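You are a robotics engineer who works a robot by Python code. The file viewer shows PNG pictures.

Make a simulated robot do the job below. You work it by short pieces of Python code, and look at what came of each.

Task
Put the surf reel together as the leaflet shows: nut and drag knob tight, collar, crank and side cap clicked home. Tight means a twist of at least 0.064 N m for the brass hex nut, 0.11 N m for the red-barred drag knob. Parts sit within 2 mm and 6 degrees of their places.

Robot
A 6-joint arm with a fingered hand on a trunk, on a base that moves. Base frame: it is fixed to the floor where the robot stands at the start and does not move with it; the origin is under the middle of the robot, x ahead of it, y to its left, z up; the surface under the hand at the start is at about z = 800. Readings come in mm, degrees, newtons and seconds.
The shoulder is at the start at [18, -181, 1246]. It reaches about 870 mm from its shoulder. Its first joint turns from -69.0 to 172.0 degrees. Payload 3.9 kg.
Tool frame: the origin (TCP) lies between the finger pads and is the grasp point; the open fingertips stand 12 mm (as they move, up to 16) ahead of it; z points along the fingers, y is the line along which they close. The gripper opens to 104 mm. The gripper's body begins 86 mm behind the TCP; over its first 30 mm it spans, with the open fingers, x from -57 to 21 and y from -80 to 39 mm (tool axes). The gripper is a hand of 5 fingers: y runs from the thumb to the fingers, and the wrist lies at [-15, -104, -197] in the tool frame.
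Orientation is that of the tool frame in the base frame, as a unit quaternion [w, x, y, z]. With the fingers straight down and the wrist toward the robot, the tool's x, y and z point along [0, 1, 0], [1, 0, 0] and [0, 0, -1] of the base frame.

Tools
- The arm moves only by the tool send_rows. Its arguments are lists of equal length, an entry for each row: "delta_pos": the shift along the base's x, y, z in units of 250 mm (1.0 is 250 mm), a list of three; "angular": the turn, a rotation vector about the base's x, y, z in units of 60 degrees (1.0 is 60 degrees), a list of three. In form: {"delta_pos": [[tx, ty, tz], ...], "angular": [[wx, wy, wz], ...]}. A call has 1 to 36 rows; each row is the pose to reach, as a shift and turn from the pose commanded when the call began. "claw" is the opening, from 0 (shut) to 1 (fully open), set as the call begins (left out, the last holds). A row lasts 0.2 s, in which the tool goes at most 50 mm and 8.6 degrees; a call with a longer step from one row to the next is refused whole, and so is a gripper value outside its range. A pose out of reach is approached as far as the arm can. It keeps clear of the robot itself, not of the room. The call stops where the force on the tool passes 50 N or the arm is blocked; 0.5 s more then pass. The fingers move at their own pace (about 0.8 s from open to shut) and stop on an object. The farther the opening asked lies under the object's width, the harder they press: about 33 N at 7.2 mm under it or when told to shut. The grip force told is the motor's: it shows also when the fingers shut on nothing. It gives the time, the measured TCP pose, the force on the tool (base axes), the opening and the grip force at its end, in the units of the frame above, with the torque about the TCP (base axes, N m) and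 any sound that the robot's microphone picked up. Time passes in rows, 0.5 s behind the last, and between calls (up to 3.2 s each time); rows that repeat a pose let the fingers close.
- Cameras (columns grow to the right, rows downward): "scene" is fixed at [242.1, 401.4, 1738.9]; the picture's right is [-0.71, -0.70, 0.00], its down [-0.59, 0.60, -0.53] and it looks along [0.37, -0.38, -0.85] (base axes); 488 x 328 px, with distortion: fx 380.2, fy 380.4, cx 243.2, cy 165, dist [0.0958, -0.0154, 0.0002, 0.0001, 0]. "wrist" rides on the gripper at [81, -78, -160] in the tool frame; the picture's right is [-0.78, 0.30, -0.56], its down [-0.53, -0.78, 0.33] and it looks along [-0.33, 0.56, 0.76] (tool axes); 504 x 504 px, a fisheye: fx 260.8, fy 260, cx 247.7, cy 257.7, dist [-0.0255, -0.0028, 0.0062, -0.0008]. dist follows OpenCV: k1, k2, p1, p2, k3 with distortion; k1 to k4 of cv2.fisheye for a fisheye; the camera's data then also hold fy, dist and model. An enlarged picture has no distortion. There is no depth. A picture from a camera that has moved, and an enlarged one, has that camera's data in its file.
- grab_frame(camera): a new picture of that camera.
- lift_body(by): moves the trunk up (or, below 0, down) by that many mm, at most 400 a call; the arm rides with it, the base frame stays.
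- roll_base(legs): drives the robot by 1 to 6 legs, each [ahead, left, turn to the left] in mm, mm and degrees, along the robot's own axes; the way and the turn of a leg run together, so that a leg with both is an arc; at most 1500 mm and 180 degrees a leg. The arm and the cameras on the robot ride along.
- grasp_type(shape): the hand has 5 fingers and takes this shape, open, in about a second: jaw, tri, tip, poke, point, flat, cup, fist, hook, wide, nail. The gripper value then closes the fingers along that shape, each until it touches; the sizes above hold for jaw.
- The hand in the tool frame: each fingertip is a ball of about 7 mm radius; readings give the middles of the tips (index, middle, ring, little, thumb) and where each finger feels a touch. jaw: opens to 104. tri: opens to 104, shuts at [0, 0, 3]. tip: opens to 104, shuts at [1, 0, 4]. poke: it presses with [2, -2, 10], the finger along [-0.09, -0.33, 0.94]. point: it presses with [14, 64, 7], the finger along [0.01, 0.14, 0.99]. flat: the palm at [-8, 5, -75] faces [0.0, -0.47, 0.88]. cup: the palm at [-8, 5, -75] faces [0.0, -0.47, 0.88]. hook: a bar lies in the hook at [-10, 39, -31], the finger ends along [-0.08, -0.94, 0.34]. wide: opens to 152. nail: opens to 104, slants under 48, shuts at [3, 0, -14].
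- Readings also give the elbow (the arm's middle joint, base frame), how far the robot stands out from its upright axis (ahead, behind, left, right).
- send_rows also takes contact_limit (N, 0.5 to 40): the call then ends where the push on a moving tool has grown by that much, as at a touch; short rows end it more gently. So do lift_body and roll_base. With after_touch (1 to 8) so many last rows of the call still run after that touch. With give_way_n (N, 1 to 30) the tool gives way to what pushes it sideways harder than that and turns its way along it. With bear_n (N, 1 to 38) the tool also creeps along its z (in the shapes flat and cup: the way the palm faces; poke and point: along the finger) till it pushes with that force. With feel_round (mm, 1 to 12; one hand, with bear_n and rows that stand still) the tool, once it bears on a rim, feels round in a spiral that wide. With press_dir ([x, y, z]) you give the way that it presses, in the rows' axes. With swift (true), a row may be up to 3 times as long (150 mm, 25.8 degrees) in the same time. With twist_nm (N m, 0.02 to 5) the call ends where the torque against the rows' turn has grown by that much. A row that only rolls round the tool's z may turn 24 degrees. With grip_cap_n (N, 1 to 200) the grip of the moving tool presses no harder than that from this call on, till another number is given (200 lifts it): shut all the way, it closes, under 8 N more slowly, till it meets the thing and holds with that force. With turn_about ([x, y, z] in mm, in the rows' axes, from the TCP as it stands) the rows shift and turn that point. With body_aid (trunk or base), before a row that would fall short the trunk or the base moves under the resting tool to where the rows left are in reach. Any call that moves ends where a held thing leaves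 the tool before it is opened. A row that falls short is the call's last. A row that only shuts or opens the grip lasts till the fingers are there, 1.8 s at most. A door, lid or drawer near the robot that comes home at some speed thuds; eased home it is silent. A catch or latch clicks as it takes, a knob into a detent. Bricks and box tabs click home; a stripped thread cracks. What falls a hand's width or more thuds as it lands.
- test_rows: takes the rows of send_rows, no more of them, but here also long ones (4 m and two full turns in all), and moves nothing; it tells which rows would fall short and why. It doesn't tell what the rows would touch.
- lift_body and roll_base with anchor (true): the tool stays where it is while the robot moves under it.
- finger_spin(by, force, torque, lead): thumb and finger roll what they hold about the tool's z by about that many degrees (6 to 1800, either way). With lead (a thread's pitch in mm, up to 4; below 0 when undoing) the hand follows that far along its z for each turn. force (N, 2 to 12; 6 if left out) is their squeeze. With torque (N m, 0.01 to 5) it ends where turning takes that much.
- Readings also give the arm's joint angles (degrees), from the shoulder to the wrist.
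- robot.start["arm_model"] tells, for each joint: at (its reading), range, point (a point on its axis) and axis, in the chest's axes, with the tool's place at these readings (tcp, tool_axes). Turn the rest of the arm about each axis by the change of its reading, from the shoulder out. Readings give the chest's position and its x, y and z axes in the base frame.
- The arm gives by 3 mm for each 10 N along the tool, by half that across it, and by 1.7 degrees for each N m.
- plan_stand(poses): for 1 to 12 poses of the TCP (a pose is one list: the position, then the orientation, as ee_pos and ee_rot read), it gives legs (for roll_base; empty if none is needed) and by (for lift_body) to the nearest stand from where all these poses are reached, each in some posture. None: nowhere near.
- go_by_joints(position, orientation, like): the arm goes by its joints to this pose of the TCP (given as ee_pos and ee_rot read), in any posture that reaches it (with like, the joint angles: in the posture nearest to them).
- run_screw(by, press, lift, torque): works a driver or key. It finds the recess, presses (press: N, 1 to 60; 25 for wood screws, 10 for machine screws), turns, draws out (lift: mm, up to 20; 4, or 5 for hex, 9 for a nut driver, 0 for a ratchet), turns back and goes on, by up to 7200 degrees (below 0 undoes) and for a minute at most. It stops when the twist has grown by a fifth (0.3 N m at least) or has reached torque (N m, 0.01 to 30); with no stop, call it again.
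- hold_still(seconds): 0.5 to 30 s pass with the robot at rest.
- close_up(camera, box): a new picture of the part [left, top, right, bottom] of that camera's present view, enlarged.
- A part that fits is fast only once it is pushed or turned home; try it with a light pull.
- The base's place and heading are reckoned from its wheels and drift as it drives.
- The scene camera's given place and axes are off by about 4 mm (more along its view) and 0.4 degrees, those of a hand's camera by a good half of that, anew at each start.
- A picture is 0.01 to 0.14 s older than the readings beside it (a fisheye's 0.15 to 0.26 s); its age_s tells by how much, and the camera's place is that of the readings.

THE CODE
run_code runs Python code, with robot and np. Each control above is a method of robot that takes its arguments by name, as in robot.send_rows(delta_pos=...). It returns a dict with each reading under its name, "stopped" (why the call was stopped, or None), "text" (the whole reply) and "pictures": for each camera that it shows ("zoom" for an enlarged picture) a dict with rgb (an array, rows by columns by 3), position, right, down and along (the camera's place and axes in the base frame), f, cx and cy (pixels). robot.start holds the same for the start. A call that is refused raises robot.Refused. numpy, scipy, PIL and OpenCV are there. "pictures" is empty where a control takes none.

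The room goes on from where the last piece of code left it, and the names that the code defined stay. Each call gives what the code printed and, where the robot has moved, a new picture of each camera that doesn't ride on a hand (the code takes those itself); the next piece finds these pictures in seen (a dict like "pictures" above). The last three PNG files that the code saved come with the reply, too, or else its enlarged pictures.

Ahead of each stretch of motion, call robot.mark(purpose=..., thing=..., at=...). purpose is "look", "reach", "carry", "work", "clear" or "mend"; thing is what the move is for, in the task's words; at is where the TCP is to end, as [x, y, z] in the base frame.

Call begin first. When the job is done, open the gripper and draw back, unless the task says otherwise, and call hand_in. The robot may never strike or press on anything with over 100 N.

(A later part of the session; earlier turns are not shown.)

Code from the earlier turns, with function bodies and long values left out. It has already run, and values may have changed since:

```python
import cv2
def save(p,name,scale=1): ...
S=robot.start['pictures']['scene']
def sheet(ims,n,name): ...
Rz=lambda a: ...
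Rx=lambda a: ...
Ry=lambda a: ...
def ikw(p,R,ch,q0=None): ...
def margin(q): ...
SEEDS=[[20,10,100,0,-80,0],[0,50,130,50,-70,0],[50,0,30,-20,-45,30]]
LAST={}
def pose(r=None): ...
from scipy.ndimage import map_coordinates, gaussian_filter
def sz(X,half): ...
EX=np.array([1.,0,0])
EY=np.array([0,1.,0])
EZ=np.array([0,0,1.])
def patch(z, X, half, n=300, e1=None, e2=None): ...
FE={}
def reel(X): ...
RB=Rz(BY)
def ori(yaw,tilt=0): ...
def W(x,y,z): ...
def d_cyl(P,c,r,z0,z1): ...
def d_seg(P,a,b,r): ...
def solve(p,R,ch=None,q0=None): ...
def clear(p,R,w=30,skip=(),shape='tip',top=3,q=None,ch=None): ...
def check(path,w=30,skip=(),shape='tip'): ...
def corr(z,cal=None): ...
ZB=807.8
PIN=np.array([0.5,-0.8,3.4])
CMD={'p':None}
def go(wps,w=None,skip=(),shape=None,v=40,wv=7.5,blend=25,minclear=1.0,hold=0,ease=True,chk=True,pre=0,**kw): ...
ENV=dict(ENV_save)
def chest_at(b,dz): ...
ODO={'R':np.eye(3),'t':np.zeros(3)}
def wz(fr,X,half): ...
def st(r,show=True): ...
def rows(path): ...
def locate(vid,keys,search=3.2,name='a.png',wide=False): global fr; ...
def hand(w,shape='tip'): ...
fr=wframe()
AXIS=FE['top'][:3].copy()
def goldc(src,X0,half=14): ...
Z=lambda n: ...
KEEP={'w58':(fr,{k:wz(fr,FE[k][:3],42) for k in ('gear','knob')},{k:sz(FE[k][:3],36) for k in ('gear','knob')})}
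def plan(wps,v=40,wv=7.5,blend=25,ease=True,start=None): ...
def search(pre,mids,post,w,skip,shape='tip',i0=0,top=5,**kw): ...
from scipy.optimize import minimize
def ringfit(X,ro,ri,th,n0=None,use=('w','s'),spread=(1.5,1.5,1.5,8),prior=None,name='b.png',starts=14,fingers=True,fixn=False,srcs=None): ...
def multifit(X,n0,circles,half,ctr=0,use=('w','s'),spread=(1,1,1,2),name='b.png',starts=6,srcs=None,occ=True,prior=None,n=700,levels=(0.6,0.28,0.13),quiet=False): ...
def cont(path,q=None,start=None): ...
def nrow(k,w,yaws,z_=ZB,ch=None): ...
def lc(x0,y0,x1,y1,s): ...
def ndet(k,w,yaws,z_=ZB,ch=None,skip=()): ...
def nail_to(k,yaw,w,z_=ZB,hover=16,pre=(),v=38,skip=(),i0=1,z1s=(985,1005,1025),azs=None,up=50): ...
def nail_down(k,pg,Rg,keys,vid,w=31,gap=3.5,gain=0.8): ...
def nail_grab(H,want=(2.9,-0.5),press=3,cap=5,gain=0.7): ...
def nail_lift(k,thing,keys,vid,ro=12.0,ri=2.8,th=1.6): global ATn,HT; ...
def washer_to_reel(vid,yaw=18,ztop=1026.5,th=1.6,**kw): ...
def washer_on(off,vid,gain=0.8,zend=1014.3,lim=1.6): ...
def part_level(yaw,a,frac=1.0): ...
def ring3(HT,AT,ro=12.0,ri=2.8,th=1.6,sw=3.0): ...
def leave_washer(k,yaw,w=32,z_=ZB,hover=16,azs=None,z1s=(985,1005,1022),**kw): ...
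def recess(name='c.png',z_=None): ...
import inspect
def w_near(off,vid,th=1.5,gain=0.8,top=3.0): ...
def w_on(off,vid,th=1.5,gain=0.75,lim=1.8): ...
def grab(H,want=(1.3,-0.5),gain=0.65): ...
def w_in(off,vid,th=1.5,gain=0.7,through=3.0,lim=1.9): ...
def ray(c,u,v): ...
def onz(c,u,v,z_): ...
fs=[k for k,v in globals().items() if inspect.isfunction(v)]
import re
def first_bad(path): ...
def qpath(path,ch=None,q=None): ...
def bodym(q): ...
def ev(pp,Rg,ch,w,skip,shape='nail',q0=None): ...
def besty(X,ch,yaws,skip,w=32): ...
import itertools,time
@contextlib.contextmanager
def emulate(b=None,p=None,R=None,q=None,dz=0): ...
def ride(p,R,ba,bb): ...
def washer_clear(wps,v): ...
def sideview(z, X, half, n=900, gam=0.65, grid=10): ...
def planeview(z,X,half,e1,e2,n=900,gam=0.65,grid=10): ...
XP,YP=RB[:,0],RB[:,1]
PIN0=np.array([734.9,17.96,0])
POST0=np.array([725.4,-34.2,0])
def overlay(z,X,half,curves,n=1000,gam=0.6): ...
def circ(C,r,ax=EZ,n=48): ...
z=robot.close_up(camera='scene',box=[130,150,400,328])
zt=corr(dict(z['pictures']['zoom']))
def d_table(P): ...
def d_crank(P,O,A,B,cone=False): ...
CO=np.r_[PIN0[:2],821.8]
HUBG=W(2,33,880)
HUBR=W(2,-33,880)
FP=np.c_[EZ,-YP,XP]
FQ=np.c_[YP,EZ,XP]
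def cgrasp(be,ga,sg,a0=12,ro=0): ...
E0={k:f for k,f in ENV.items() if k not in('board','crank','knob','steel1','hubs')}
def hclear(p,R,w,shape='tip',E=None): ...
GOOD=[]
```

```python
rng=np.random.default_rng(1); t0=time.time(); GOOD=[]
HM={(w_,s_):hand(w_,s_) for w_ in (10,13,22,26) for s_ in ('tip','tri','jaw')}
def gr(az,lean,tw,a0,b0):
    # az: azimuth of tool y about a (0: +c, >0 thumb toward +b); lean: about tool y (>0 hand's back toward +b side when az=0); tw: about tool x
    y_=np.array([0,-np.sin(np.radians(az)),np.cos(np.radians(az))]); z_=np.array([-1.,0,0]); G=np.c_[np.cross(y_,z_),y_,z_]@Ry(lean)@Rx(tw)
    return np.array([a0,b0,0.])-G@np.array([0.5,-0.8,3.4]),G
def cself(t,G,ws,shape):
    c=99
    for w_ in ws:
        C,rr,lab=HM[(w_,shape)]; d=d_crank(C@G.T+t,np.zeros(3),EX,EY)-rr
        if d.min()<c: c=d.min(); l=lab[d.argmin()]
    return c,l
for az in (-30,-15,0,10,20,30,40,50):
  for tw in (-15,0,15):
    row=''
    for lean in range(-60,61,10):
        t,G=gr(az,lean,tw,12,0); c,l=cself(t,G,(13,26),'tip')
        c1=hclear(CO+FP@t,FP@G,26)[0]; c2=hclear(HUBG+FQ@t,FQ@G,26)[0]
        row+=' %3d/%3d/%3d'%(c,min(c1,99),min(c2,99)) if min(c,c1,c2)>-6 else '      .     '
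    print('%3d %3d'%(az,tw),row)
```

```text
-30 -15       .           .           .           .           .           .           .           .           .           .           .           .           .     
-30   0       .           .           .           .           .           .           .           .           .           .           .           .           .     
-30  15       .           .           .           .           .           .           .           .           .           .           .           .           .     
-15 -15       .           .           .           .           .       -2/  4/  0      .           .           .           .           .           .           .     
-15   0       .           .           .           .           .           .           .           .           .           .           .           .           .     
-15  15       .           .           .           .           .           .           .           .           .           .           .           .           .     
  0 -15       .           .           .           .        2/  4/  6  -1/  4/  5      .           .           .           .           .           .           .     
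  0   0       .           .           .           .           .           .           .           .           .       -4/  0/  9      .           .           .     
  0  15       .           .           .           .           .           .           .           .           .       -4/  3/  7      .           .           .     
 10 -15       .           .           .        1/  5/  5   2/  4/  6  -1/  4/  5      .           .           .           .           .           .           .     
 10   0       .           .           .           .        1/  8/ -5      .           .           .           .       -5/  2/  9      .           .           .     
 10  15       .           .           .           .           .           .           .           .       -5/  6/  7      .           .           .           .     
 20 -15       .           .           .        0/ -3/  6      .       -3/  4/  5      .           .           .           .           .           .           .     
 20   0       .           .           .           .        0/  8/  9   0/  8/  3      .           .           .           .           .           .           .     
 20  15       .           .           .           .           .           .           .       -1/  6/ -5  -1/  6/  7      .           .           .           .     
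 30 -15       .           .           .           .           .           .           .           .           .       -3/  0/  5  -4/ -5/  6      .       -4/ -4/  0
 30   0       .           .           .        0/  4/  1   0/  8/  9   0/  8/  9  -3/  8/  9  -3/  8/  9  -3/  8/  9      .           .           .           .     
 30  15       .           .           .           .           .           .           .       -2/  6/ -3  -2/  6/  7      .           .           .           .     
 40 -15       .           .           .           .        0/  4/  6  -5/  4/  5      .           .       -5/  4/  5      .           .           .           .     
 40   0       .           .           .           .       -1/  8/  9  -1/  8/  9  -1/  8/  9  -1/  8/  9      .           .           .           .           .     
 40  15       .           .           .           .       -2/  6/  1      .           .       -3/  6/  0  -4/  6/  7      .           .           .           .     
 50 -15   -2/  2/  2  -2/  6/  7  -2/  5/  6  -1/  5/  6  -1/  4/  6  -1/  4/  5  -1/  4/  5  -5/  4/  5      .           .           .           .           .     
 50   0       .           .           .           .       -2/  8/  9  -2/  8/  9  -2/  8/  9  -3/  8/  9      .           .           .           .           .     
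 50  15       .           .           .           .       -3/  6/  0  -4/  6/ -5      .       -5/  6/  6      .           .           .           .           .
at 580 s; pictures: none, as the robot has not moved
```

```python
ENV['board_old']=ENV['board'] if 'board_old' not in ENV else ENV['board_old']; BOARD_OLD=ENV.pop('board_old'); ENV['board']=d_table
SEED2=[[20,10,80,0,-60,0.],[30,0,80,-60,-70,30],[30,10,70,60,-70,-40],[30,10,70,-90,80,0],[30,10,70,90,80,0],[30,10,70,90,-80,-60],[30,10,70,-90,-80,90]]
def sols(pp,Rg,ch):
    out=[]
    for s_ in SEED2:
        q,e=ikw(pp,Rg,ch,np.array(s_,float))
        if e<1 and not any(np.abs(q-o).max()<3 for o in out): out.append(q)
    return out
t0=time.time()
for (az,lean,tw) in ((25,-15,0),(12,-20,-12)):
  t,G=gr(az,lean,tw,12,0); pp,Rq=HUBG+FQ@t,FQ@G; print('grasp',az,lean,tw,'z',Rq[:,2].round(2),'y',Rq[:,1].round(2),'wrist',(pp+Rq@[-15,-104,-197]).round(0))
  for b in [(4,153,43.6),(40,180,29),(40,230,10),(40,230,30),(40,230,50),(0,230,70),(-60,230,30),(-60,230,50),(-60,230,70),(-100,230,90),(-130,230,60)]:
    for dz in (0,-150):
        ch=chest_at(b,dz); ss=sols(pp,Rq,ch)
        print('  ',b,dz,[(np.round(q).astype(int).tolist(),round(margin(q).min()),round(bodym(q)),clear(pp,Rq,13,('hubs','crank'),'tip',1,q,ch)[0][:2]) for q in ss if q[4]<0 or True])
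print(time.time()-t0)
```

```text
grasp 25 -15 0 z [-0.07 -0.97  0.23] y [ 0.89 -0.16 -0.42] wrist [437. 380. 890.]
   (4, 153, 43.6) 0 []
   (4, 153, 43.6) -150 [([22, -6, 63, -90, -107, -20], 8, 3, (-14.7, 'board')), ([20, -8, 89, 82, 105, 135], 10, 2, (15.2, 'board'))]
   (40, 180, 29) 0 []
   (40, 180, 29) -150 [([19, -20, 62, -104, -98, -19], 3, -10, (-14.2, 'board'))]
   (40, 230, 10) 0 []
   (40, 230, 10) -150 []
   (40, 230, 30) 0 [([26, -11, 21, -90, -98, 15], 12, -1, (13.8, 'board')), ([21, -12, 53, 85, 97, 167], 5, -2, (15.2, 'board'))]
   (40, 230, 30) -150 [([13, -15, 73, -101, -95, -22], 8, -6, (-17.1, 'board')), ([11, -20, 98, 74, 89, 135], 3, -10, (15.2, 'board'))]
   (40, 230, 50) 0 [([11, 1, 47, -74, -105, 7], 10, 11, (7.1, 'board')), ([8, 4, 73, 101, 109, 162], 6, 13, (15.2, 'board'))]
   (40, 230, 50) -150 [([4, 3, 86, -82, -111, -25], 4, 8, (-18.9, 'board')), ([2, 5, 111, 91, 113, 130], 2, 7, (15.2, 'board'))]
   (0, 230, 70) 0 [([-1, 17, 56, -49, -112, 10], 3, 18, (10.2, 'board'))]
   (0, 230, 70) -150 []
   (-60, 230, 30) 0 []
   (-60, 230, 30) -150 [([30, -7, 51, -92, -95, -17], 16, 2, (-13.1, 'board')), ([27, -8, 78, 86, 93, 139], 15, 1, (15.2, 'board'))]
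   (-60, 230, 50) 0 [([32, 8, 11, -71, -94, 18], 9, 17, (15.2, 'board')), ([26, 12, 45, 109, 101, 170], 2, 21, (15.2, 'board'))]
   (-60, 230, 50) -150 [([16, 12, 70, -73, -106, -21], 9, 21, (-15.8, 'board')), ([14, 17, 95, 105, 113, 136], 2, 27, (15.2, 'board'))]
   (-60, 230, 70) 0 [([7, 21, 43, -47, -105, 11], 10, 28, (10.9, 'board'))]
   (-60, 230, 70) -150 []
   (-100, 230, 90) 0 [([-14, 35, 50, -15, -108, 21], 7, 34, (15.2, 'board'))]
   (-100, 230, 90) -150 []
   (-130, 230, 60) 0 []
   (-130, 230, 60) -150 [([15, 27, 63, -56, -108, -16], 7, 36, (-11.4, 'board'))]
grasp 12 -20 -12 z [ 0.1  -0.95  0.28] y [ 0.96  0.02 -0.27] wrist [393. 359. 865.]
   (4, 153, 43.6) 0 []
   (4, 153, 43.6) -150 [([14, -7, 70, -100, -95, -14], 16, 2, (10.9, 'board')), ([12, -12, 95, 75, 90, 143], 11, -2, (13.7, 'body'))]
   (40, 180, 29) 0 []
   (40, 180, 29) -150 [([10, -20, 70, -115, -85, -11], 3, -11, (12.6, 'board'))]
   (40, 230, 10) 0 []
   (40, 230, 10) -150 []
   (40, 230, 30) 0 [([17, -10, 30, -106, -93, 19], 13, -1, (13.7, 'body'))]
   (40, 230, 30) -150 [([4, -15, 79, -111, -82, -14], 8, -11, (10.6, 'board'))]
   (40, 230, 50) 0 [([4, 0, 49, -88, -99, 14], 16, 5, (13.7, 'body')), ([2, 0, 76, 89, 99, 169], 3, 2, (13.7, 'body'))]
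   (40, 230, 50) -150 [([-4, 1, 90, -91, -99, -18], 16, 2, (8.9, 'board')), ([-6, 0, 115, 84, 97, 140], 18, -1, (13.7, 'body'))]
   (0, 230, 70) 0 [([-6, 14, 57, -63, -107, 16], 8, 14, (13.7, 'body'))]
   (0, 230, 70) -150 []
   (-60, 230, 30) 0 []
   (-60, 230, 30) -150 [([20, -7, 61, -102, -83, -11], 16, 3, (12.3, 'board')), ([18, -10, 87, 78, 79, 145], 13, -1, (13.7, 'body'))]
   (-60, 230, 50) 0 [([21, 7, 25, -84, -92, 21], 23, 17, (13.7, 'body'))]
   (-60, 230, 50) -150 [([8, 11, 76, -81, -96, -15], 19, 19, (10.4, 'board')), ([6, 15, 101, 99, 100, 142], 15, 21, (13.7, 'body'))]
   (-60, 230, 70) 0 [([0, 19, 46, -60, -101, 18], 14, 20, (13.7, 'body'))]
   (-60, 230, 70) -150 []
   (-100, 230, 90) 0 [([-18, 31, 51, -30, -105, 27], 10, 29, (13.7, 'body'))]
   (-100, 230, 90) -150 []
   (-130, 230, 60) 0 []
   (-130, 230, 60) -150 [([6, 26, 70, -64, -100, -10], 15, 33, (13.7, 'body')), ([4, 36, 93, 120, 110, 151], 5, 40, (13.7, 'body'))]
2.6069681644439697
at 580 s; pictures: none, as the robot has not moved
```

```python
def yawrange(ch,z_=1031,y0=10,mm=5,rate=2.6):
    X=np.r_[AXIS[:2],z_]; q0,e=solve(X,ori(y0,0),ch,q0=np.array([0,20,110,0,-90,30.]))
    if e>=1 or margin(q0).min()<mm or bodym(q0)<2: return None
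    lim=[]
    for sg in (-1,1):
        q=q0.copy(); y=y0
        while abs(y-y0)<200:
            q2,e=ikw(X,ori(y+sg*5,0),ch,q)
            if e>=1 or margin(q2).min()<mm or bodym(q2)<2 or np.abs(q2-q).max()/5>rate: break
            q=q2; y+=sg*5
        lim.append(y)
    return lim
t0=time.time()
for hd in (15,30,44,60):
  for by in (100,153,230):
    print(hd,by,[(bx,yawrange(chest_at((bx,by,hd),0))) for bx in (4,-40,-80,-120,-160)])
print(time.time()-t0)
```

```text
15 100 [(4, None), (-40, None), (-80, None), (-120, None), (-160, None)]
15 153 [(4, None), (-40, None), (-80, None), (-120, [10, 115]), (-160, [0, 95])]
15 230 [(4, [0, 90]), (-40, [-10, 90]), (-80, [-25, 90]), (-120, [-50, 100]), (-160, [-95, 95])]
30 100 [(4, None), (-40, [0, 105]), (-80, [-25, 105]), (-120, [-65, 110]), (-160, [-95, 115])]
30 153 [(4, [-15, 115]), (-40, [-50, 110]), (-80, [-55, 110]), (-120, [-65, 105]), (-160, [-80, 120])]
30 230 [(4, [-30, 25]), (-40, [-35, 120]), (-80, [-45, 110]), (-120, [-55, 105]), (-160, [-70, 105])]
44 100 [(4, [-20, 45]), (-40, [-20, 135]), (-80, [-30, 130]), (-120, [-40, 125]), (-160, [-50, 120])]
44 153 [(4, None), (-40, [-15, 10]), (-80, [-25, 15]), (-120, [-30, 30]), (-160, [-45, 120])]
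44 230 [(4, None), (-40, None), (-80, None), (-120, None), (-160, None)]
60 100 [(4, None), (-40, None), (-80, None), (-120, None), (-160, None)]
60 153 [(4, None), (-40, None), (-80, None), (-120, None), (-160, None)]
60 230 [(4, None), (-40, None), (-80, None), (-120, None), (-160, None)]
1.6274871826171875
at 580 s; pictures: none, as the robot has not moved
```

```python
ENV['knob_on']=lambda P:d_cyl(P,AXIS,17,1010,1032)
def capplace(spin,lean=0,tw=0):
    R_=np.c_[XP,-EZ,YP]@Rz(spin)@Ry(lean)@Rx(tw); return HUBR-YP*7-R_@PIN,R_
print(capplace(40)[1].round(2),capplace(-40)[1].round(2))
def evs(pp,Rg,ch,w,skip,shape='tip'):
    o=[(-99,-99,-99,-99,None)]
    for s_ in ([20,10,80,0,-60,0.],[0,30,100,40,-60,-40.]):
        q,e=ikw(pp,Rg,ch,np.array(s_))
        if e<1:
            m,b_,c=margin(q).min(),bodym(q),clear(pp,Rg,w,skip,shape,1,q,ch)[0][0]; o.append((min(m,2*b_,0.6*c),round(m),round(b_),round(c),np.round(q).astype(int).tolist()))
    return max(o,key=lambda x:x[0])
tk,Gk=gr(20,-17,-6,12,0)
for b in [(4,153,30),(-20,153,30),(-45,150,30),(-45,120,30),(-70,130,30),(-45,170,25),(-80,153,30)]:
    ch=chest_at(b,0)
    kp=evs(np.array([623.5,-75,832]),ori(86,0),ch,42,('board','knob'))
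    cp=max([(evs(np.array([709,-106,831]),ori(y_,0),ch,32,('board','cap')),y_) for y_ in (-30,-10,10,30,50)],key=lambda x:x[0][0])
    cq=max([(evs(*capplace(s_),ch,22,('hubs',)),s_) for s_ in (-75,-60,-45,-30,-15,0,15)],key=lambda x:x[0][0])
    ck=evs(CO+FP@tk,FP@Gk,ch,26,('board','crank'))
    print(b,yawrange(ch),'knob',kp[1:],'\n    cap',cp[1],cp[0][1:],'place',cq[1],cq[0][1:],'\n    crank',ck[1:])
KNOB_ON=ENV.pop('knob_on')
```

```text
[[ 0.75 -0.63  0.18]
 [-0.14  0.12  0.98]
 [-0.64 -0.77  0.  ]] [[ 0.75  0.63  0.18]
 [-0.14 -0.12  0.98]
 [ 0.64 -0.77  0.  ]]
(4, 153, 30) [-15, 115] knob (32, 49, 1, [34, 40, 34, 71, -80, -97]) 
    cap -10 (50, 41, 37, [21, 32, 52, 12, -45, 30]) place -30 (41, 39, 10, [-25, 40, 102, 83, -25, 90]) 
    crank (40, 27, -13, [29, 17, 46, -15, -38, 19])
(-20, 153, 30) [-35, 115] knob (-99, -99, -99, None) 
    cap -10 (38, 40, 37, [30, 30, 40, 12, -40, 25]) place -30 (46, 39, 10, [-20, 40, 98, 85, -28, 88]) 
    crank (30, 27, -12, [37, 17, 32, -17, -31, 19])
(-45, 150, 30) [-50, 110] knob (-99, -99, -99, None) 
    cap -30 (-99, -99, -99, None) place -30 (50, 38, 10, [-15, 39, 94, 86, -31, 86]) 
    crank (-99, -99, -99, None)
(-45, 120, 30) [-20, 105] knob (-99, -99, -99, None) 
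    cap -10 (10, 36, 37, [48, 26, 12, 5, -28, 22]) place -30 (49, 33, 10, [-13, 34, 95, 76, -33, 92]) 
    crank (-99, -99, -99, None)
(-70, 130, 30) [-55, 105] knob (-99, -99, -99, None) 
    cap -30 (-99, -99, -99, None) place -30 (54, 35, 10, [-9, 35, 90, 82, -35, 88]) 
    crank (-99, -99, -99, None)
(-45, 170, 25) [-25, 100] knob (-99, -99, -99, None) 
    cap -30 (-99, -99, -99, None) place -30 (54, 36, 10, [-9, 36, 90, 86, -39, 82]) 
    crank (-99, -99, -99, None)
(-80, 153, 30) [-55, 110] knob (-99, -99, -99, None) 
    cap -30 (-99, -99, -99, None) place -30 (58, 38, 10, [-8, 39, 86, 89, -35, 82]) 
    crank (-99, -99, -99, None)
at 580 s; pictures: none, as the robot has not moved
```

```python
ENV['crank']=lambda P:np.minimum(d_crank(P,CO,FP[:,0],FP[:,1],True),E0['sock'](P))
ENV['knob']=lambda P:d_cyl(P,(623.5,-75),18,ZB,836)
b0=np.array(LAST['robot x, y, heading']); b0[1]+=ODO['t'][1]; b1=np.array([-20,153,30.])
pe,Re=np.array([618,-68,925.]),ori(-4,0); ps,Rs=ride(pe,Re,b1,b0); print(b0,ps)
p,R=pose(); mids=[[(np.r_[a,z1],ori(yw,0),35)] for a in ((570,115),(580,135),(600,110)) for z1 in (1015,1025) for yw in (0,5)]
pre=[(np.r_[p[:2],1022],R,8)]; post=[(ps,Rs)]
m=search(pre,mids,post,32,(),'nail',i0=2,top=2,v=38); wps=pre+m+post; path=plan(wps,v=38); check(path,32,(),'nail'); qs=qpath(path); print(np.round(qs[-1]),[round(bodym(q_)) for q_ in qs]); print(robot.test_rows(**rows(path))['text'][:80])
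for t in np.linspace(0,1,6):
    b=b0+(b1-b0)*t; p_,R_=ride(ps,Rs,b0,b); print(p_.round(0),clear(p_,R_,98,(),'tri',2,qs[-1],chest_at(b,0)))
def leg(b0,b1):
    dth=np.radians(b1[2]-b0[2]); dl=(Rz(-b0[2])@np.r_[np.array(b1[:2])-b0[:2],0])[:2]
    if abs(dth)<1e-3: return [float(dl[0]),float(dl[1]),0.]
    A=np.array([[np.sin(dth),-(1-np.cos(dth))],[1-np.cos(dth),np.sin(dth)]])/dth; s=np.linalg.solve(A,dl); return [round(float(s[0]),1),round(float(s[1]),1),round(float(b1[2]-b0[2]),1)]
print(leg(b0,b1)); print(evs(np.array([623.5,-75,832]),ori(-4,0),chest_at(b1,0),30,('board','knob'),'tri'))
```

```text
[  4.4 154.4  43.6] [676.48  89.62 925.  ]
130 {'n': 10, 'dq': 8, 'tot': 72, 'err': np.float64(0.2), 'mm': np.float64(9.2), 'cl': (11.7, 'shaft', 'thumb', 2)} [([580, 135, 1025], 0)]
132 {'n': 10, 'dq': 8, 'tot': 72, 'err': np.float64(0.2), 'mm': np.float64(9.2), 'cl': (11.5, 'shaft', 'thumb', 2)} [([580, 135, 1025], 5)]
rows 10 clear [(8.0, 'spool_on', 'fing0', 0), (11.5, 'shaft', 'thumb', 1), (32.9, 'rotor_on', 'thumb', 0), (36.0, 'post', 'thumb', 7)] jmargin 9.2 ikerr 0.2 dq 8
[  1.  41.  93.  18. -65.  41.] [27, 30, 33, 37, 40, 42, 42, 43, 43, 43]
every row is in reach
fingertips at the last pose, as now bent (base frame): [[6
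[676.  90. 925.] [(32.3, 'post', 'thumb'), (33.9, 'shaft', 'wristj')]
[668.  58. 925.] [(37.7, 'spool_on', 'wristj'), (38.5, 'shaft', 'wristj')]
[658.  26. 925.] [(43.8, 'spool_on', 'wristj'), (45.6, 'crank', 'fing1')]
[646.  -6. 925.] [(28.5, 'crank', 'fing1'), (55.5, 'spool_on', 'wristj')]
[633. -37. 925.] [(33.0, 'crank', 'fing0'), (71.6, 'spool_on', 'wristj')]
[618. -68. 925.] [(49.7, 'crank', 'fing0'), (80.3, 'cap', 'fing1')]
[-20.4, 13.5, -13.6]
(7.4399999999999995, 55, 38, 12, [5, 32, 75, 12, -50, 34])
at 580 s; pictures: scene
```

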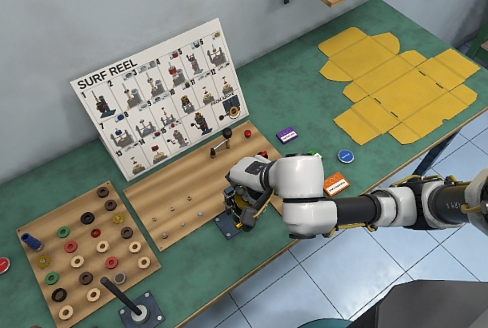

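```python
robot.mark(purpose='reach',thing='drag knob',at=[623,-75,833])
r=go(wps,w=32,pre=2,hold=3,shape='nail',v=38,grip_cap_n=30); assert not r['stopped']
recess()
p,R=locate('w161',['pr','pedb','peds','s2','s3','s1','s4','pw'],search=4)
KEEP['w161']=(fr,{'crank':wz(fr,np.array([730,-10,850.]),65),'cone':wz(fr,PIN0+[0,0,830],25),'cap':wz(fr,np.array([709,-106,825.]),25),'knob':wz(fr,np.array([623.5,-75,825.]),30)},{})
save(fr,'b.png',2)
```

```text
rows 15 clear [(2.5, 'spool_on', 'fing0', 0), (11.5, 'shaft', 'thumb', 3), (27.5, 'rotor_on', 'thumb', 0), (36.0, 'post', 'thumb', 9)] jmargin 9.2 ikerr 0.2 dq 8
t 584.6 p [675.9  87.6 925.9] z [-0.004, 0.001, -1.0] yaw 9.2 F [-0.5, 0.0, -0.4] T [-0.02, 0.02, -0.02] w 31.2 gf 0.0  
   > mean force: [0.27, -0.01, -0.12]
   > joints allow a turn about the tool's z of: [120.0, -110.0]
   > stops so far: 1
   err [-0.58 -2.02  0.9 ] [ 0.06  0.25 -0.36]
pr(-2.0,0.2 r8.23 q1.0) pedb(-1.8,-0.0 r4.94 q0.9) peds(-2.0,-0.3 r5.62 q1.0) s2(-1.1,-0.1 r2.46 q0.9) s3(-1.9,0.6 r2.50 q0.9) s1(-2.8,-0.8 r2.43 q0.8) s4(-3.0,-0.9 r2.44 q1.0) pw(-2.9,-1.0 r5.45 q0.8)
read [675.9  87.6 925.9] cam [674.87  87.9  926.19] cmd [676.97  86.61 927.83] TRUE [677.31  88.6  925.22] +- [0.14 0.2  0.11] rot mrad [-2.28 -1.16  1.58] maxres 0.18
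at 585 s; pictures: scene, c.png, a.png, b.png
```

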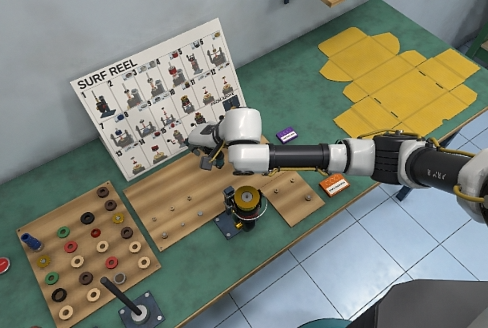

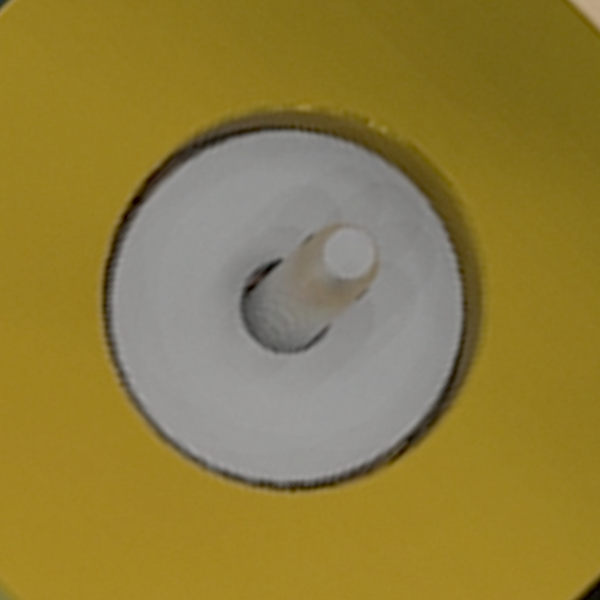

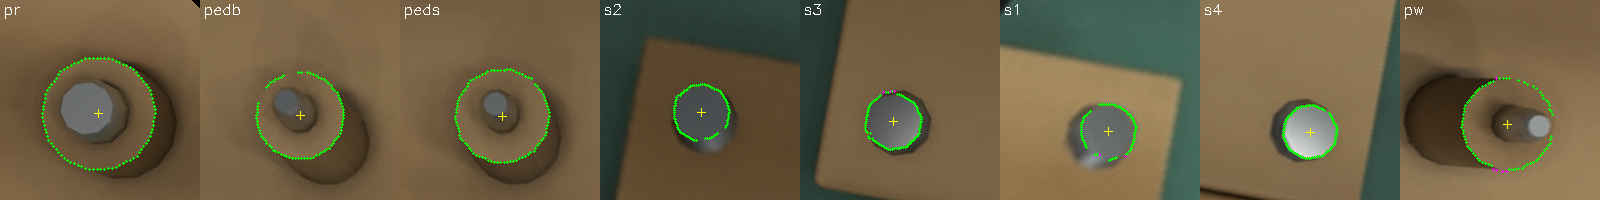

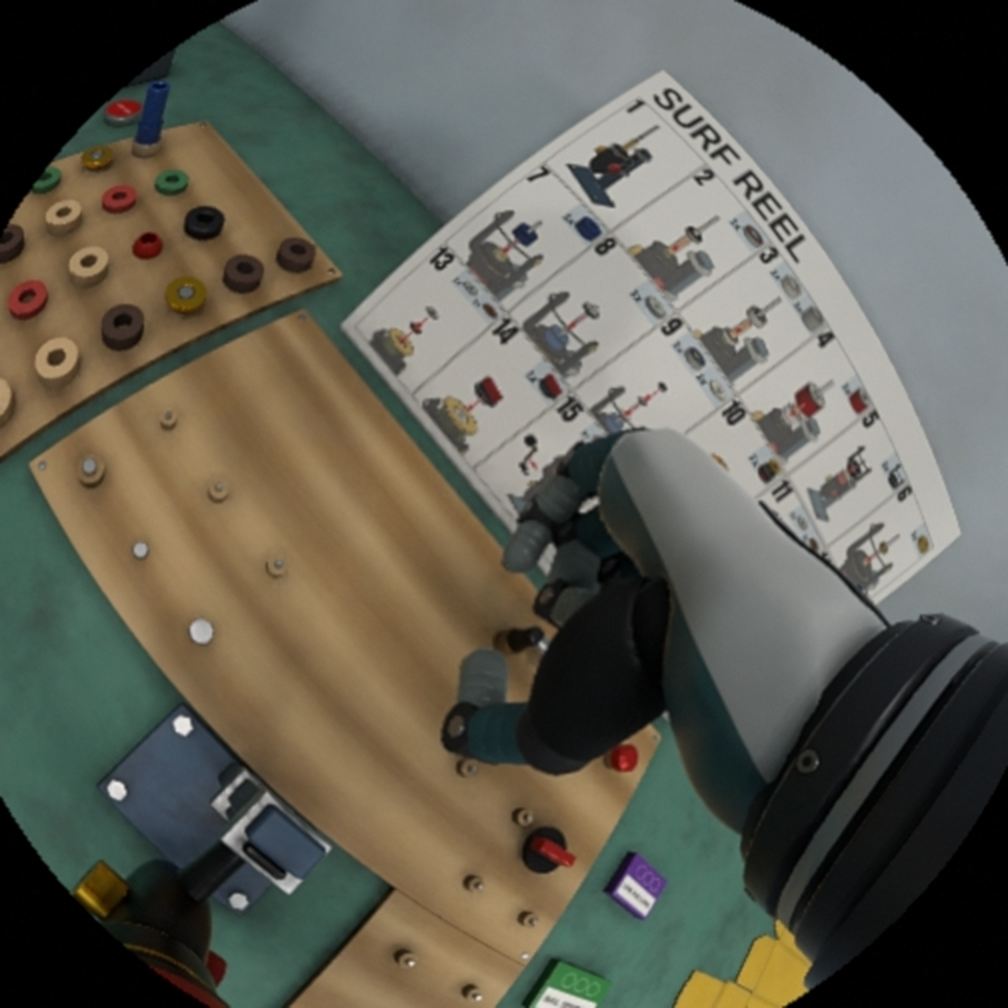

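```python
C,nn=ringfit(np.r_[AXIS[:2],1009.2],12.0,2.8,0.1,use=('s',),fixn=True,spread=(0.3,0.3,1,0.1),prior=lambda C:np.sum((C[:2]-AXIS[:2])**2)*30,starts=6,name=None)
srcs=[KEEP['w161'][1]['knob'],KEEP['w58'][1]['knob'],KEEP['w58'][2]['knob']]
def boxpts(C,yaw,L,Wd,z0,z1):
    Q=Rz(yaw); out=[]
    for z_ in (z0,z1):
        for s in (-1,1):
            out+= [np.r_[C[:2],z_]+Q@[t,s*Wd/2,0] for t in np.linspace(-L/2,L/2,24)]+[np.r_[C[:2],z_]+Q@[s*L/2,t,0] for t in np.linspace(-Wd/2,Wd/2,8)]
    return np.array(out)
KC=np.array([623.5,-75,822.])
cv_=[circ(KC,17,n=72),circ(KC-[0,0,6],17,n=72),boxpts(KC,86,32,9,822,835)]
sheet([overlay(s_,KC+[0,0,3],26,cv_,620) for s_ in srcs],3,'a.png')
```

```text
ring [ 499.01  121.61 1008.95] OFF [ -0.06  -0.04 -10.51] tilt base [-0.2 -0.7] in hand [  61.68 -170.73  -83.29] tilt tool [-0.7 -0.5] score 112.0
at 585 s; pictures: a.png
```

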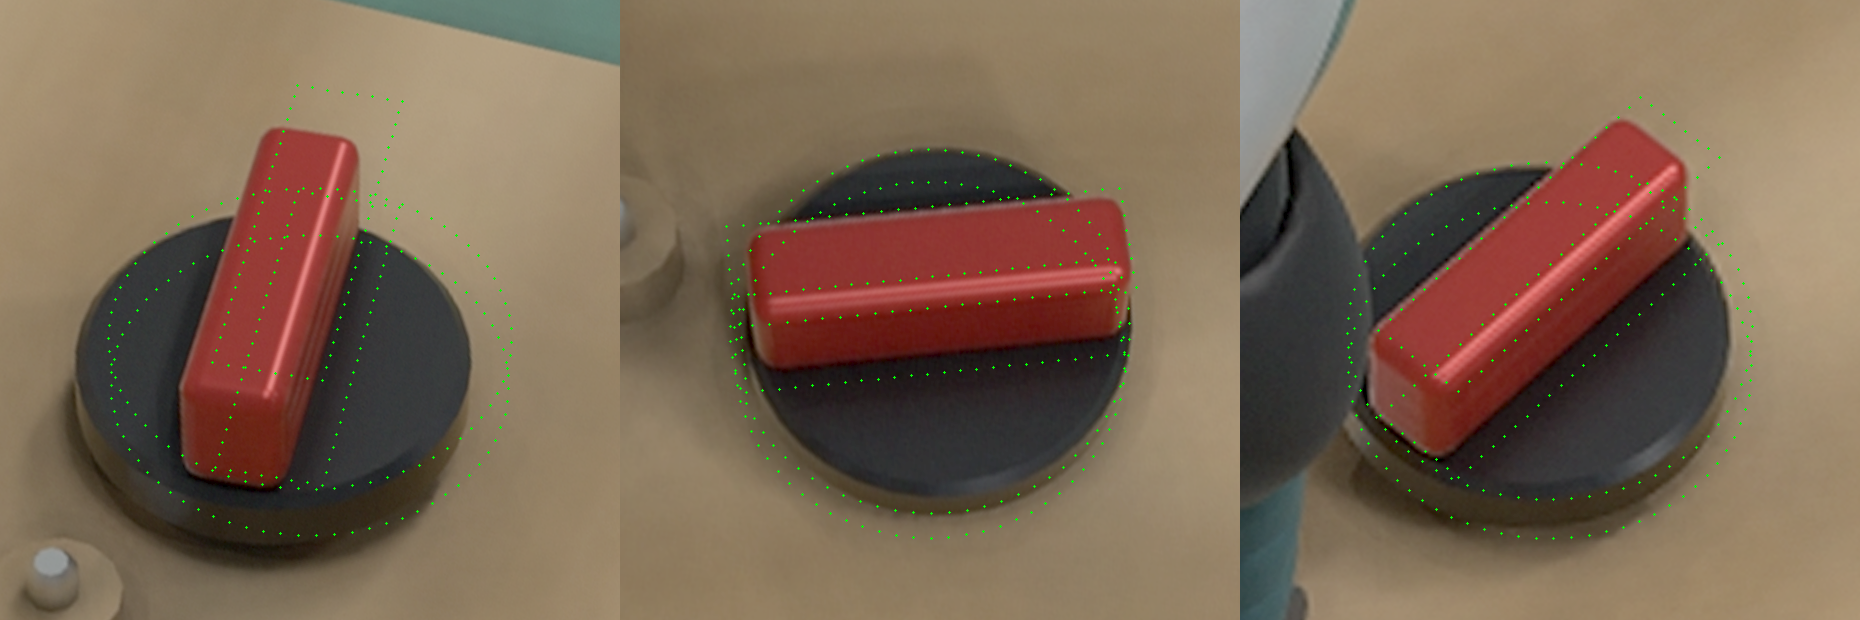

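```python
best_=None
for r_,th_ in ((16.0,5.0),):
    C,nn=multifit(np.array([626,-74.5,819.5]),EZ,[(r_,0.7,'all',1),(r_,th_,'near',0.7),(r_-0.8,0,'near',0.5)],22,srcs=srcs,occ=False,spread=(1.5,1.5,1.5,0.5),n=560,name=None,starts=8)
KC=C.copy()
cv_=[circ(KC-[0,0,0.7],16,n=72),circ(KC-[0,0,5],16,n=72),boxpts(KC,86,30,8.5,KC[2],KC[2]+12)]
sheet([overlay(s_,KC+[0,0,3],22,cv_,620) for s_ in srcs],3,'a.png')
```

```text
Traceback (most recent call last):
  File "code354", line 3, in <module>
    C,nn=multifit(np.array([626,-74.5,819.5]),EZ,[(r_,0.7,'all',1),(r_,th_,'near',0.7),(r_-0.8,0,'near',0.5)],22,srcs=srcs,occ=False,spread=(1.5,1.5,1.5,0.5),n=560,name=None,starts=8)
         ~~~~~~~~^^^^^^^^^^^^^^^^^^^^^^^^^^^^^^^^^^^^^^^^^^^^^^^^^^^^^^^^^^^^^^^^^^^^^^^^^^^^^^^^^^^^^^^^^^^^^^^^^^^^^^^^^^^^^^^^^^^^^^^^^^^^^^^^^^^^^^^^^^^^^^^^^^^^^^^^^^^^^^^^^^^^^^
  File "code233", line 45, in multifit
    cand=sorted([(cost(x,0),i,x) for i,x in enumerate([np.zeros(5)]+[rng.normal(size=5)*sp for i in range(400)])],key=lambda c:c[0])[:starts]
                  ~~~~^^^^^
  File "code233", line 41, in cost
    s+=(wt*np.sqrt(np.maximum(gn-gt,0)+0.01)).sum()
        ~~^~~~~~~~~~~~~~~~~~~~~~~~~~~~~~~~~~
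ValueError: operands could not be broadcast together with shapes (136,) (216,)
at 585 s; pictures: none, as the robot has not moved
```

```python
def edgefit(model,x0,sp,srcs,Xc,half,n=600,levels=(0.7,0.3,0.14),prior=None,starts=5,name='b.png',occ=None,ns=300,gam=0.6):
    # model(x)-> list of (P,T,wt,vis) ; vis(O)->mask or None
    Xc=np.array(Xc,float); x0=np.array(x0,float); sp=np.array(sp,float); V_=[]
    for s_ in srcs:
        O=corr(s_)['position']; d=(Xc-O)/np.linalg.norm(Xc-O); e1=np.cross(d,EZ if abs(d[2])<0.97 else EX); e1/=np.linalg.norm(e1); e2=np.cross(d,e1); sc=n/2/half
        im=patch(s_,Xc,half,n,e1,e2); f=np.sqrt(im.astype(np.float32)+8); G=[]
        for sg in levels:
            G.append(np.concatenate([np.stack([gaussian_filter(f[...,k],sg*sc,order=o) for k in range(3)],-1)*sg*sc for o in ((0,1),(1,0))],-1))
        V_.append((im,G,O,d,e1,e2,sc))
    def flat(x,O):
        m=model(x,O); return np.vstack([a[0] for a in m]),np.vstack([a[1] for a in m]),np.concatenate([np.full(len(a[0]),a[2]) for a in m]),np.concatenate([np.ones(len(a[0]),bool) if a[3] is None else a[3] for a in m])
    def pj(P,v):
        im,G,O,d,e1,e2,sc=v; Q=O+(P-O)*(((Xc-O)@d)/((P-O)@d))[:,None]-Xc; return np.c_[Q@e1,Q@e2]*sc+(n-1)/2
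    masks=[]
    for v in V_:
        P,T,wt,m=flat(x0,v[2]); masks.append(m&~occ(v[2],P) if occ else m)
    def cost(u,lv):
        x=x0+u*sp; s=0
        for v,m in zip(V_,masks):
            P,T,wt,_=flat(x,v[2]); P,T,wt=P[m],T[m],wt[m]; uv=pj(P,v); tt=pj(P+0.1*T,v)-uv; tt/=np.linalg.norm(tt,axis=1)[:,None]+1e-9
            uv=np.clip(uv,0,n-1.001); i=uv.astype(int); f=uv-i; g=v[1][lv]
            g=(g[i[:,1],i[:,0]]*(1-f[:,:1])+g[i[:,1],i[:,0]+1]*f[:,:1])*(1-f[:,1:])+(g[i[:,1]+1,i[:,0]]*(1-f[:,:1])+g[i[:,1]+1,i[:,0]+1]*f[:,:1])*f[:,1:]
            GX,GY=g[:,:3],g[:,3:]; gn=np.linalg.norm(GX*tt[:,1:]-GY*tt[:,:1],axis=1); gt=np.linalg.norm(GX*tt[:,:1]+GY*tt[:,1:],axis=1)
            s+=(wt*np.sqrt(np.maximum(gn-gt,0)+0.01)).sum()
        return -s+(prior(x) if prior else 0)+0.3*(u@u)
    k=len(x0); rng=np.random.default_rng(0)
    nm=lambda u,lv,h_:minimize(cost,u,args=(lv,),method='Nelder-Mead',options=dict(initial_simplex=np.vstack([u,u+np.eye(k)*h_]),xatol=0.01,fatol=0.01,maxfev=90*k,adaptive=k>5))
    cand=sorted([(cost(u,0),i,u) for i,u in enumerate([np.zeros(k)]+[rng.normal(size=k)*0.8 for i in range(ns)])],key=lambda c:c[0])[:starts]; res=[]
    for c,i,u in cand: s=nm(nm(u,0,0.5).x,1,0.25); res.append((s.fun,i,s.x))
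    res.sort(key=lambda c:c[0]); s=min([nm(c[2],2,0.1) for c in res[:2]],key=lambda s:s.fun); x=x0+s.x*sp; ims=[]
    for v,m in zip(V_,masks):
        im=(255*(v[0]/255.)**gam).astype(np.uint8).copy()
        for u_ in pj(flat(x,v[2])[0][m],v): cv2.circle(im,tuple(np.round(u_).astype(int)),1,(0,255,0),-1)
        ims.append(im)
    if name: sheet(ims,min(3,len(ims)),name)
    print('edgefit',x.round(2),'score',round(-s.fun,1)); return x
TH_=np.radians(np.arange(0,360,6.))
def m_circ(C,Q,r,O,mode='all',wt=1.):
    rad=np.cos(TH_)[:,None]*Q[:,0]+np.sin(TH_)[:,None]*Q[:,1]; tan=-np.sin(TH_)[:,None]*Q[:,0]+np.cos(TH_)[:,None]*Q[:,1]; P=C+r*rad; to=O-P; to/=np.linalg.norm(to,axis=1)[:,None]; face=(rad*to).sum(1); up=(to@Q[:,2]).mean()
    return [P,tan,wt,{'all':face>-9,'near':face>0.08,'far':face<-0.1,'top':(face>0.08)|(up>0),'bot':(face>0.08)|(up<0)}[mode]]
def m_line(a,b,n_,wt=1.,vis=True):
    t=np.linspace(0,1,n_)[:,None]; return [a+(b-a)*t,np.tile((b-a)/np.linalg.norm(b-a),(n_,1)),wt,np.full(n_,bool(vis))]
def boxhit(O,P,C,Q,lo,hi):
    o=Q.T@(O-C); D=(P-C)@Q-o; t0=(np.array(lo)-o)/D; t1=(np.array(hi)-o)/D; a=np.minimum(t0,t1).max(1); b=np.maximum(t0,t1).min(1); return (a<b)&(a<1)
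def knob_edges(C,Q,O,r=16.,th=5.,L=30.,Wd=8.5,Hh=12.):
    out=[m_circ(C-Q[:,2]*0.5,Q,r-0.3,O,'far'),m_circ(C-Q[:,2]*th,Q,r,O,'near',0.7),m_circ(C-Q[:,2]*0.8,Q,r,O,'near',0.4)]
    for e in out: e[3]=e[3]&~boxhit(O,e[0],C,Q,(-L/2-1,-Wd/2-1,0),(L/2+1,Wd/2+1,Hh+1))
    o=Q.T@(O-C); f=lambda *a:C+Q@np.array(a); e_=0.45
    for s in (-1,1):
        near=s*o[1]>Wd/2
        out.append(m_line(f(-L/2+2,s*Wd/2,0),f(L/2-2,s*Wd/2,0),20,1,near)); out.append(m_line(f(-L/2+2,s*(Wd/2-e_),Hh-e_),f(L/2-2,s*(Wd/2-e_),Hh-e_),20,1,not near))
        near=s*o[0]>L/2
        out.append(m_line(f(s*L/2,-Wd/2+1.5,0),f(s*L/2,Wd/2-1.5,0),7,1,near)); out.append(m_line(f(s*(L/2-e_),-Wd/2+1.5,Hh-e_),f(s*(L/2-e_),Wd/2-1.5,Hh-e_),7,1,not near))
    return out
x=edgefit(lambda x,O:knob_edges(x[:3],Rz(x[3]),O,*x[4:]),[626,-74.5,819.8,86,16,5,30,8.5,12],[1.2,1.2,1.2,2,0.3,0.6,0.6,0.4,0.8],srcs,[626,-74.5,823],22,name='a.png')
```

```text
edgefit [626.97 -76.72 817.35  85.74  16.98   5.36  31.04   8.39  12.33] score 234.6
at 585 s; pictures: a.png
```

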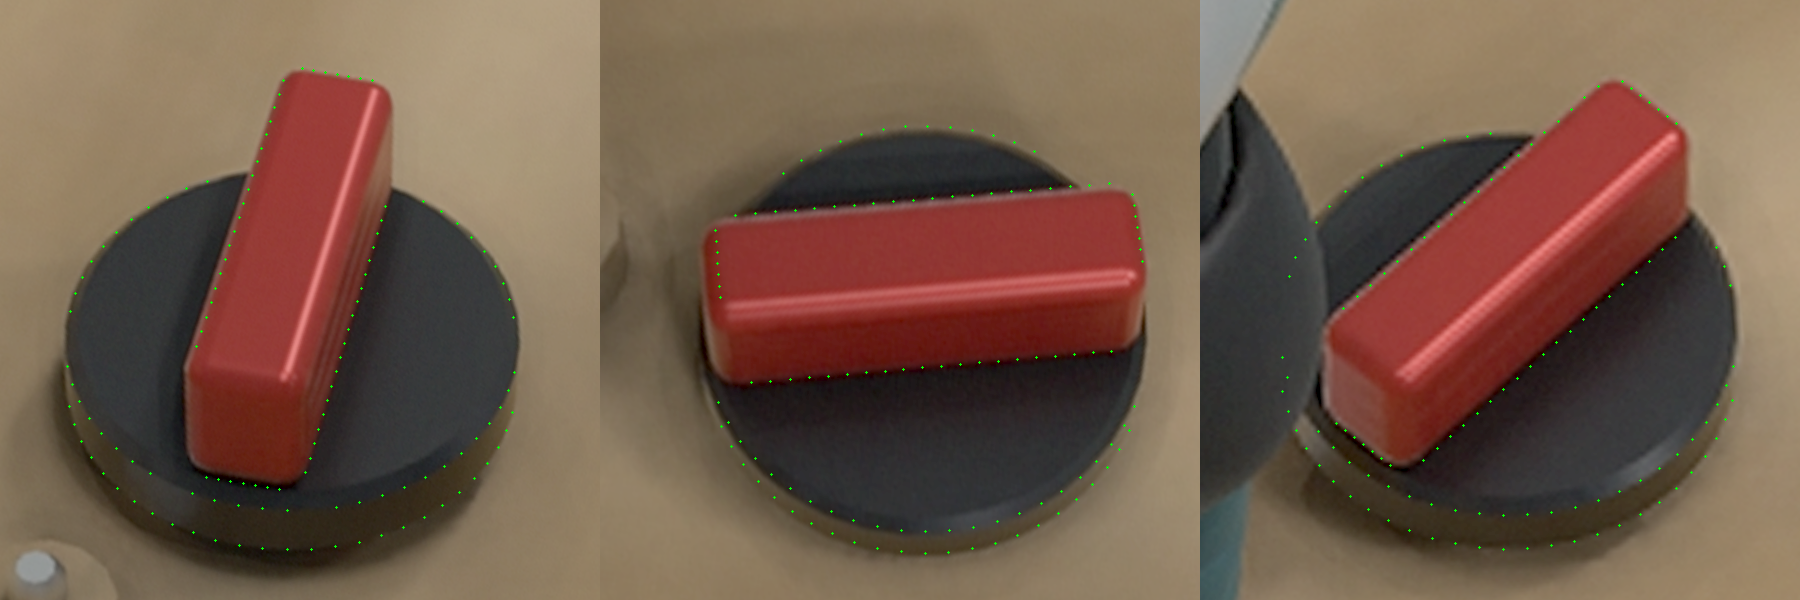

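```python
KN=x.copy(); KC=KN[:3].copy(); KDIM=KN[4:].copy()
ENV['knob']=lambda P:np.minimum(d_cyl(P,KC,17,ZB,KC[2]),d_seg(P,KC+Rz(KN[3])@[12,0,7.5],KC+Rz(KN[3])@[-12,0,7.5],5))
r=st(robot.roll_base(legs=[[-20.4,13.5,-13.6]])); print(r['robot x, y, heading'])
r=st(robot.grasp_type(shape='tri')); CMD['p']=np.array(r['ee_pos']); print(r['fingertips'])
p,R=locate('w162',['s1','s4','pw','pr','pedb','peds','s3','s2'],search=4.5,wide=True)
KEEP['w162']=(fr,{'crank':wz(fr,np.array([730,-10,850.]),65),'cone':wz(fr,PIN0+[0,0,830],25),'cap':wz(fr,np.array([709,-106,825.]),25),'knob':wz(fr,KC,30),'hubr':wz(fr,HUBR,30)},{})
save(fr,'b.png',2)
```

```text
t 586.3 p [618.4 -71.  926.2] z [-0.003, 0.0, -1.0] yaw -4.3 F [-0.4, 0.0, 1.2] T [0.01, 0.03, 0.03] w 31.2 gf 0.0  
   > stops so far: 1
[-15.4, 152.5, 30.0]
t 587.2 p [618.8 -70.9 925.7] z [-0.004, 0.002, -1.0] yaw -4.3 F [-0.4, -0.4, 1.0] T [0.0, 0.01, 0.0] w 96.7 gf 0.0  
   > stops so far: 1
[[8.3, 57.2, 2.6], [-7.6, 53.8, 5.2], [-25.1, -7.3, -55.8], [-36.2, -7.7, -62.6], [0.4, -57.9, 1.8]]
s1(2.2,3.7 r2.44 q0.1 REJ) s4(-1.6,-1.2 r2.45 q1.0) pw(-1.5,-1.0 r5.42 q0.7) peds(-0.2,0.1 r5.63 q0.8) s2(1.4,1.0 r2.42 q0.9)
read [618.8 -70.9 925.7] cam [617.48 -70.9  927.02] cmd [618.8 -70.9 925.7] TRUE [619.34 -69.81 926.16] +- [0.22 0.32 0.34] rot mrad [-1.83  2.94  1.57] maxres 0.22
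at 587 s; pictures: scene, a.png, b.png
```

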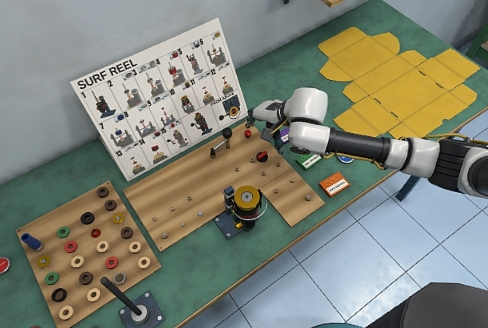

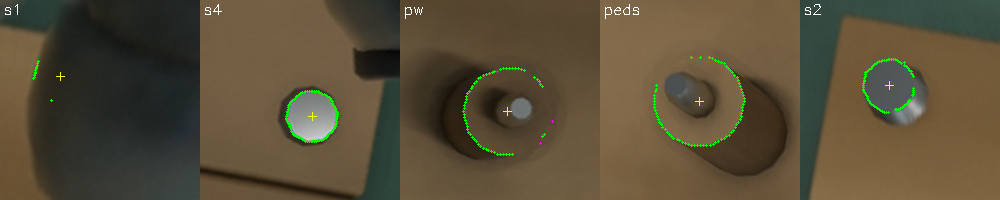

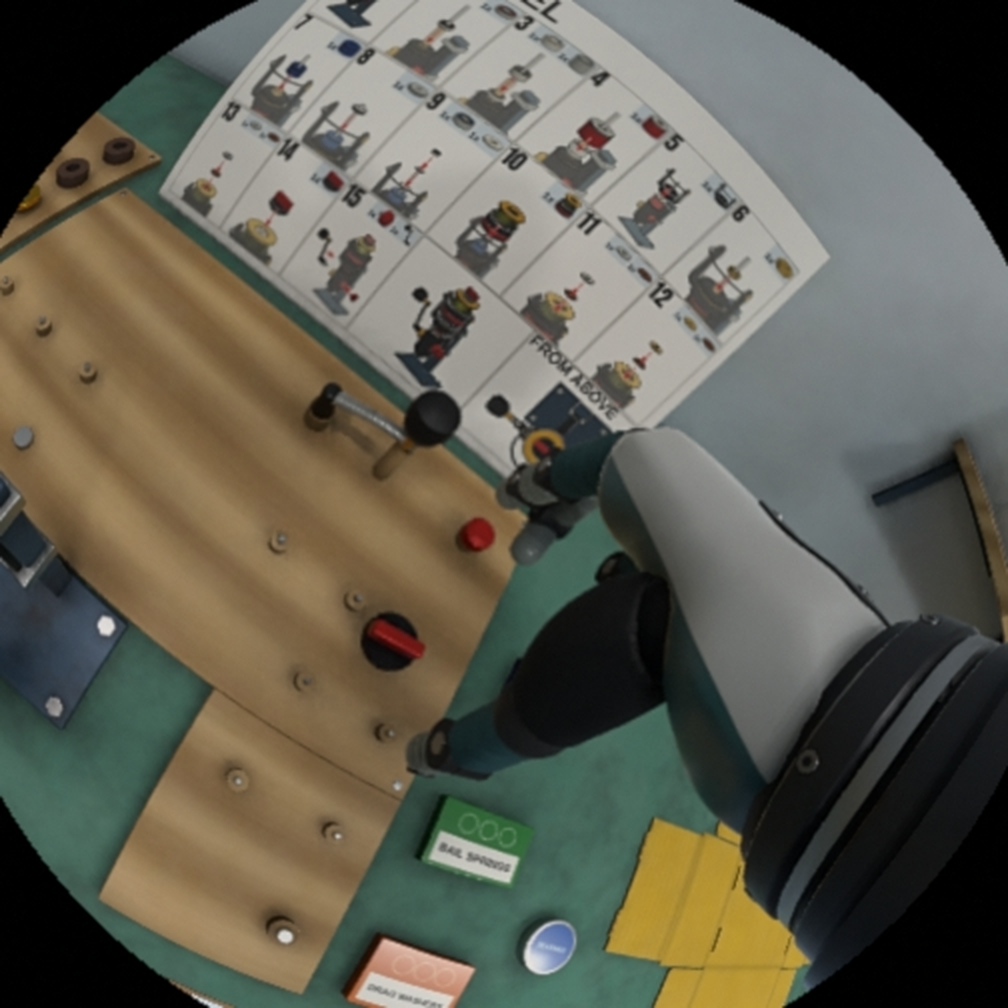

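```python
KEEP['w162'][2].update({'crank':sz(np.array([730,-10,850.]),62),'cone':sz(PIN0+[0,0,830],25),'cap':sz(np.array([709,-106,825.]),25),'knob':sz(KC,28),'hubg':sz(HUBG,25)})
srcs=[KEEP['w161'][1]['knob'],KEEP['w162'][1]['knob'],KEEP['w162'][2]['knob']]
KN=edgefit(lambda x,O:knob_edges(x[:3],Rz(x[3]),O,*x[4:]),KN,[0.6,0.6,0.6,1,0.2,0.3,0.4,0.3,0.4],srcs,KC+[0,0,4],22,name='a.png')
srcs=[KEEP['w161'][1]['cap'],KEEP['w162'][1]['cap'],KEEP['w162'][2]['cap'],KEEP['w58'][1]['cap']]
CP=np.array([712,-109,0.])
cv_=[circ(CP+[0,0,ZB],8.4),circ(CP+[0,0,819],10.5),circ(CP+[0,0,829],10.5),circ(CP+[0,0,832],7)]
sheet([overlay(s_,CP+[0,0,822],20,cv_,450) for s_ in srcs],4,'b.png')
```

```text
edgefit [627.23 -76.67 817.29  85.35  17.06   6.11  31.06   8.51  12.35] score 265.0
at 587 s; pictures: a.png, b.png
```

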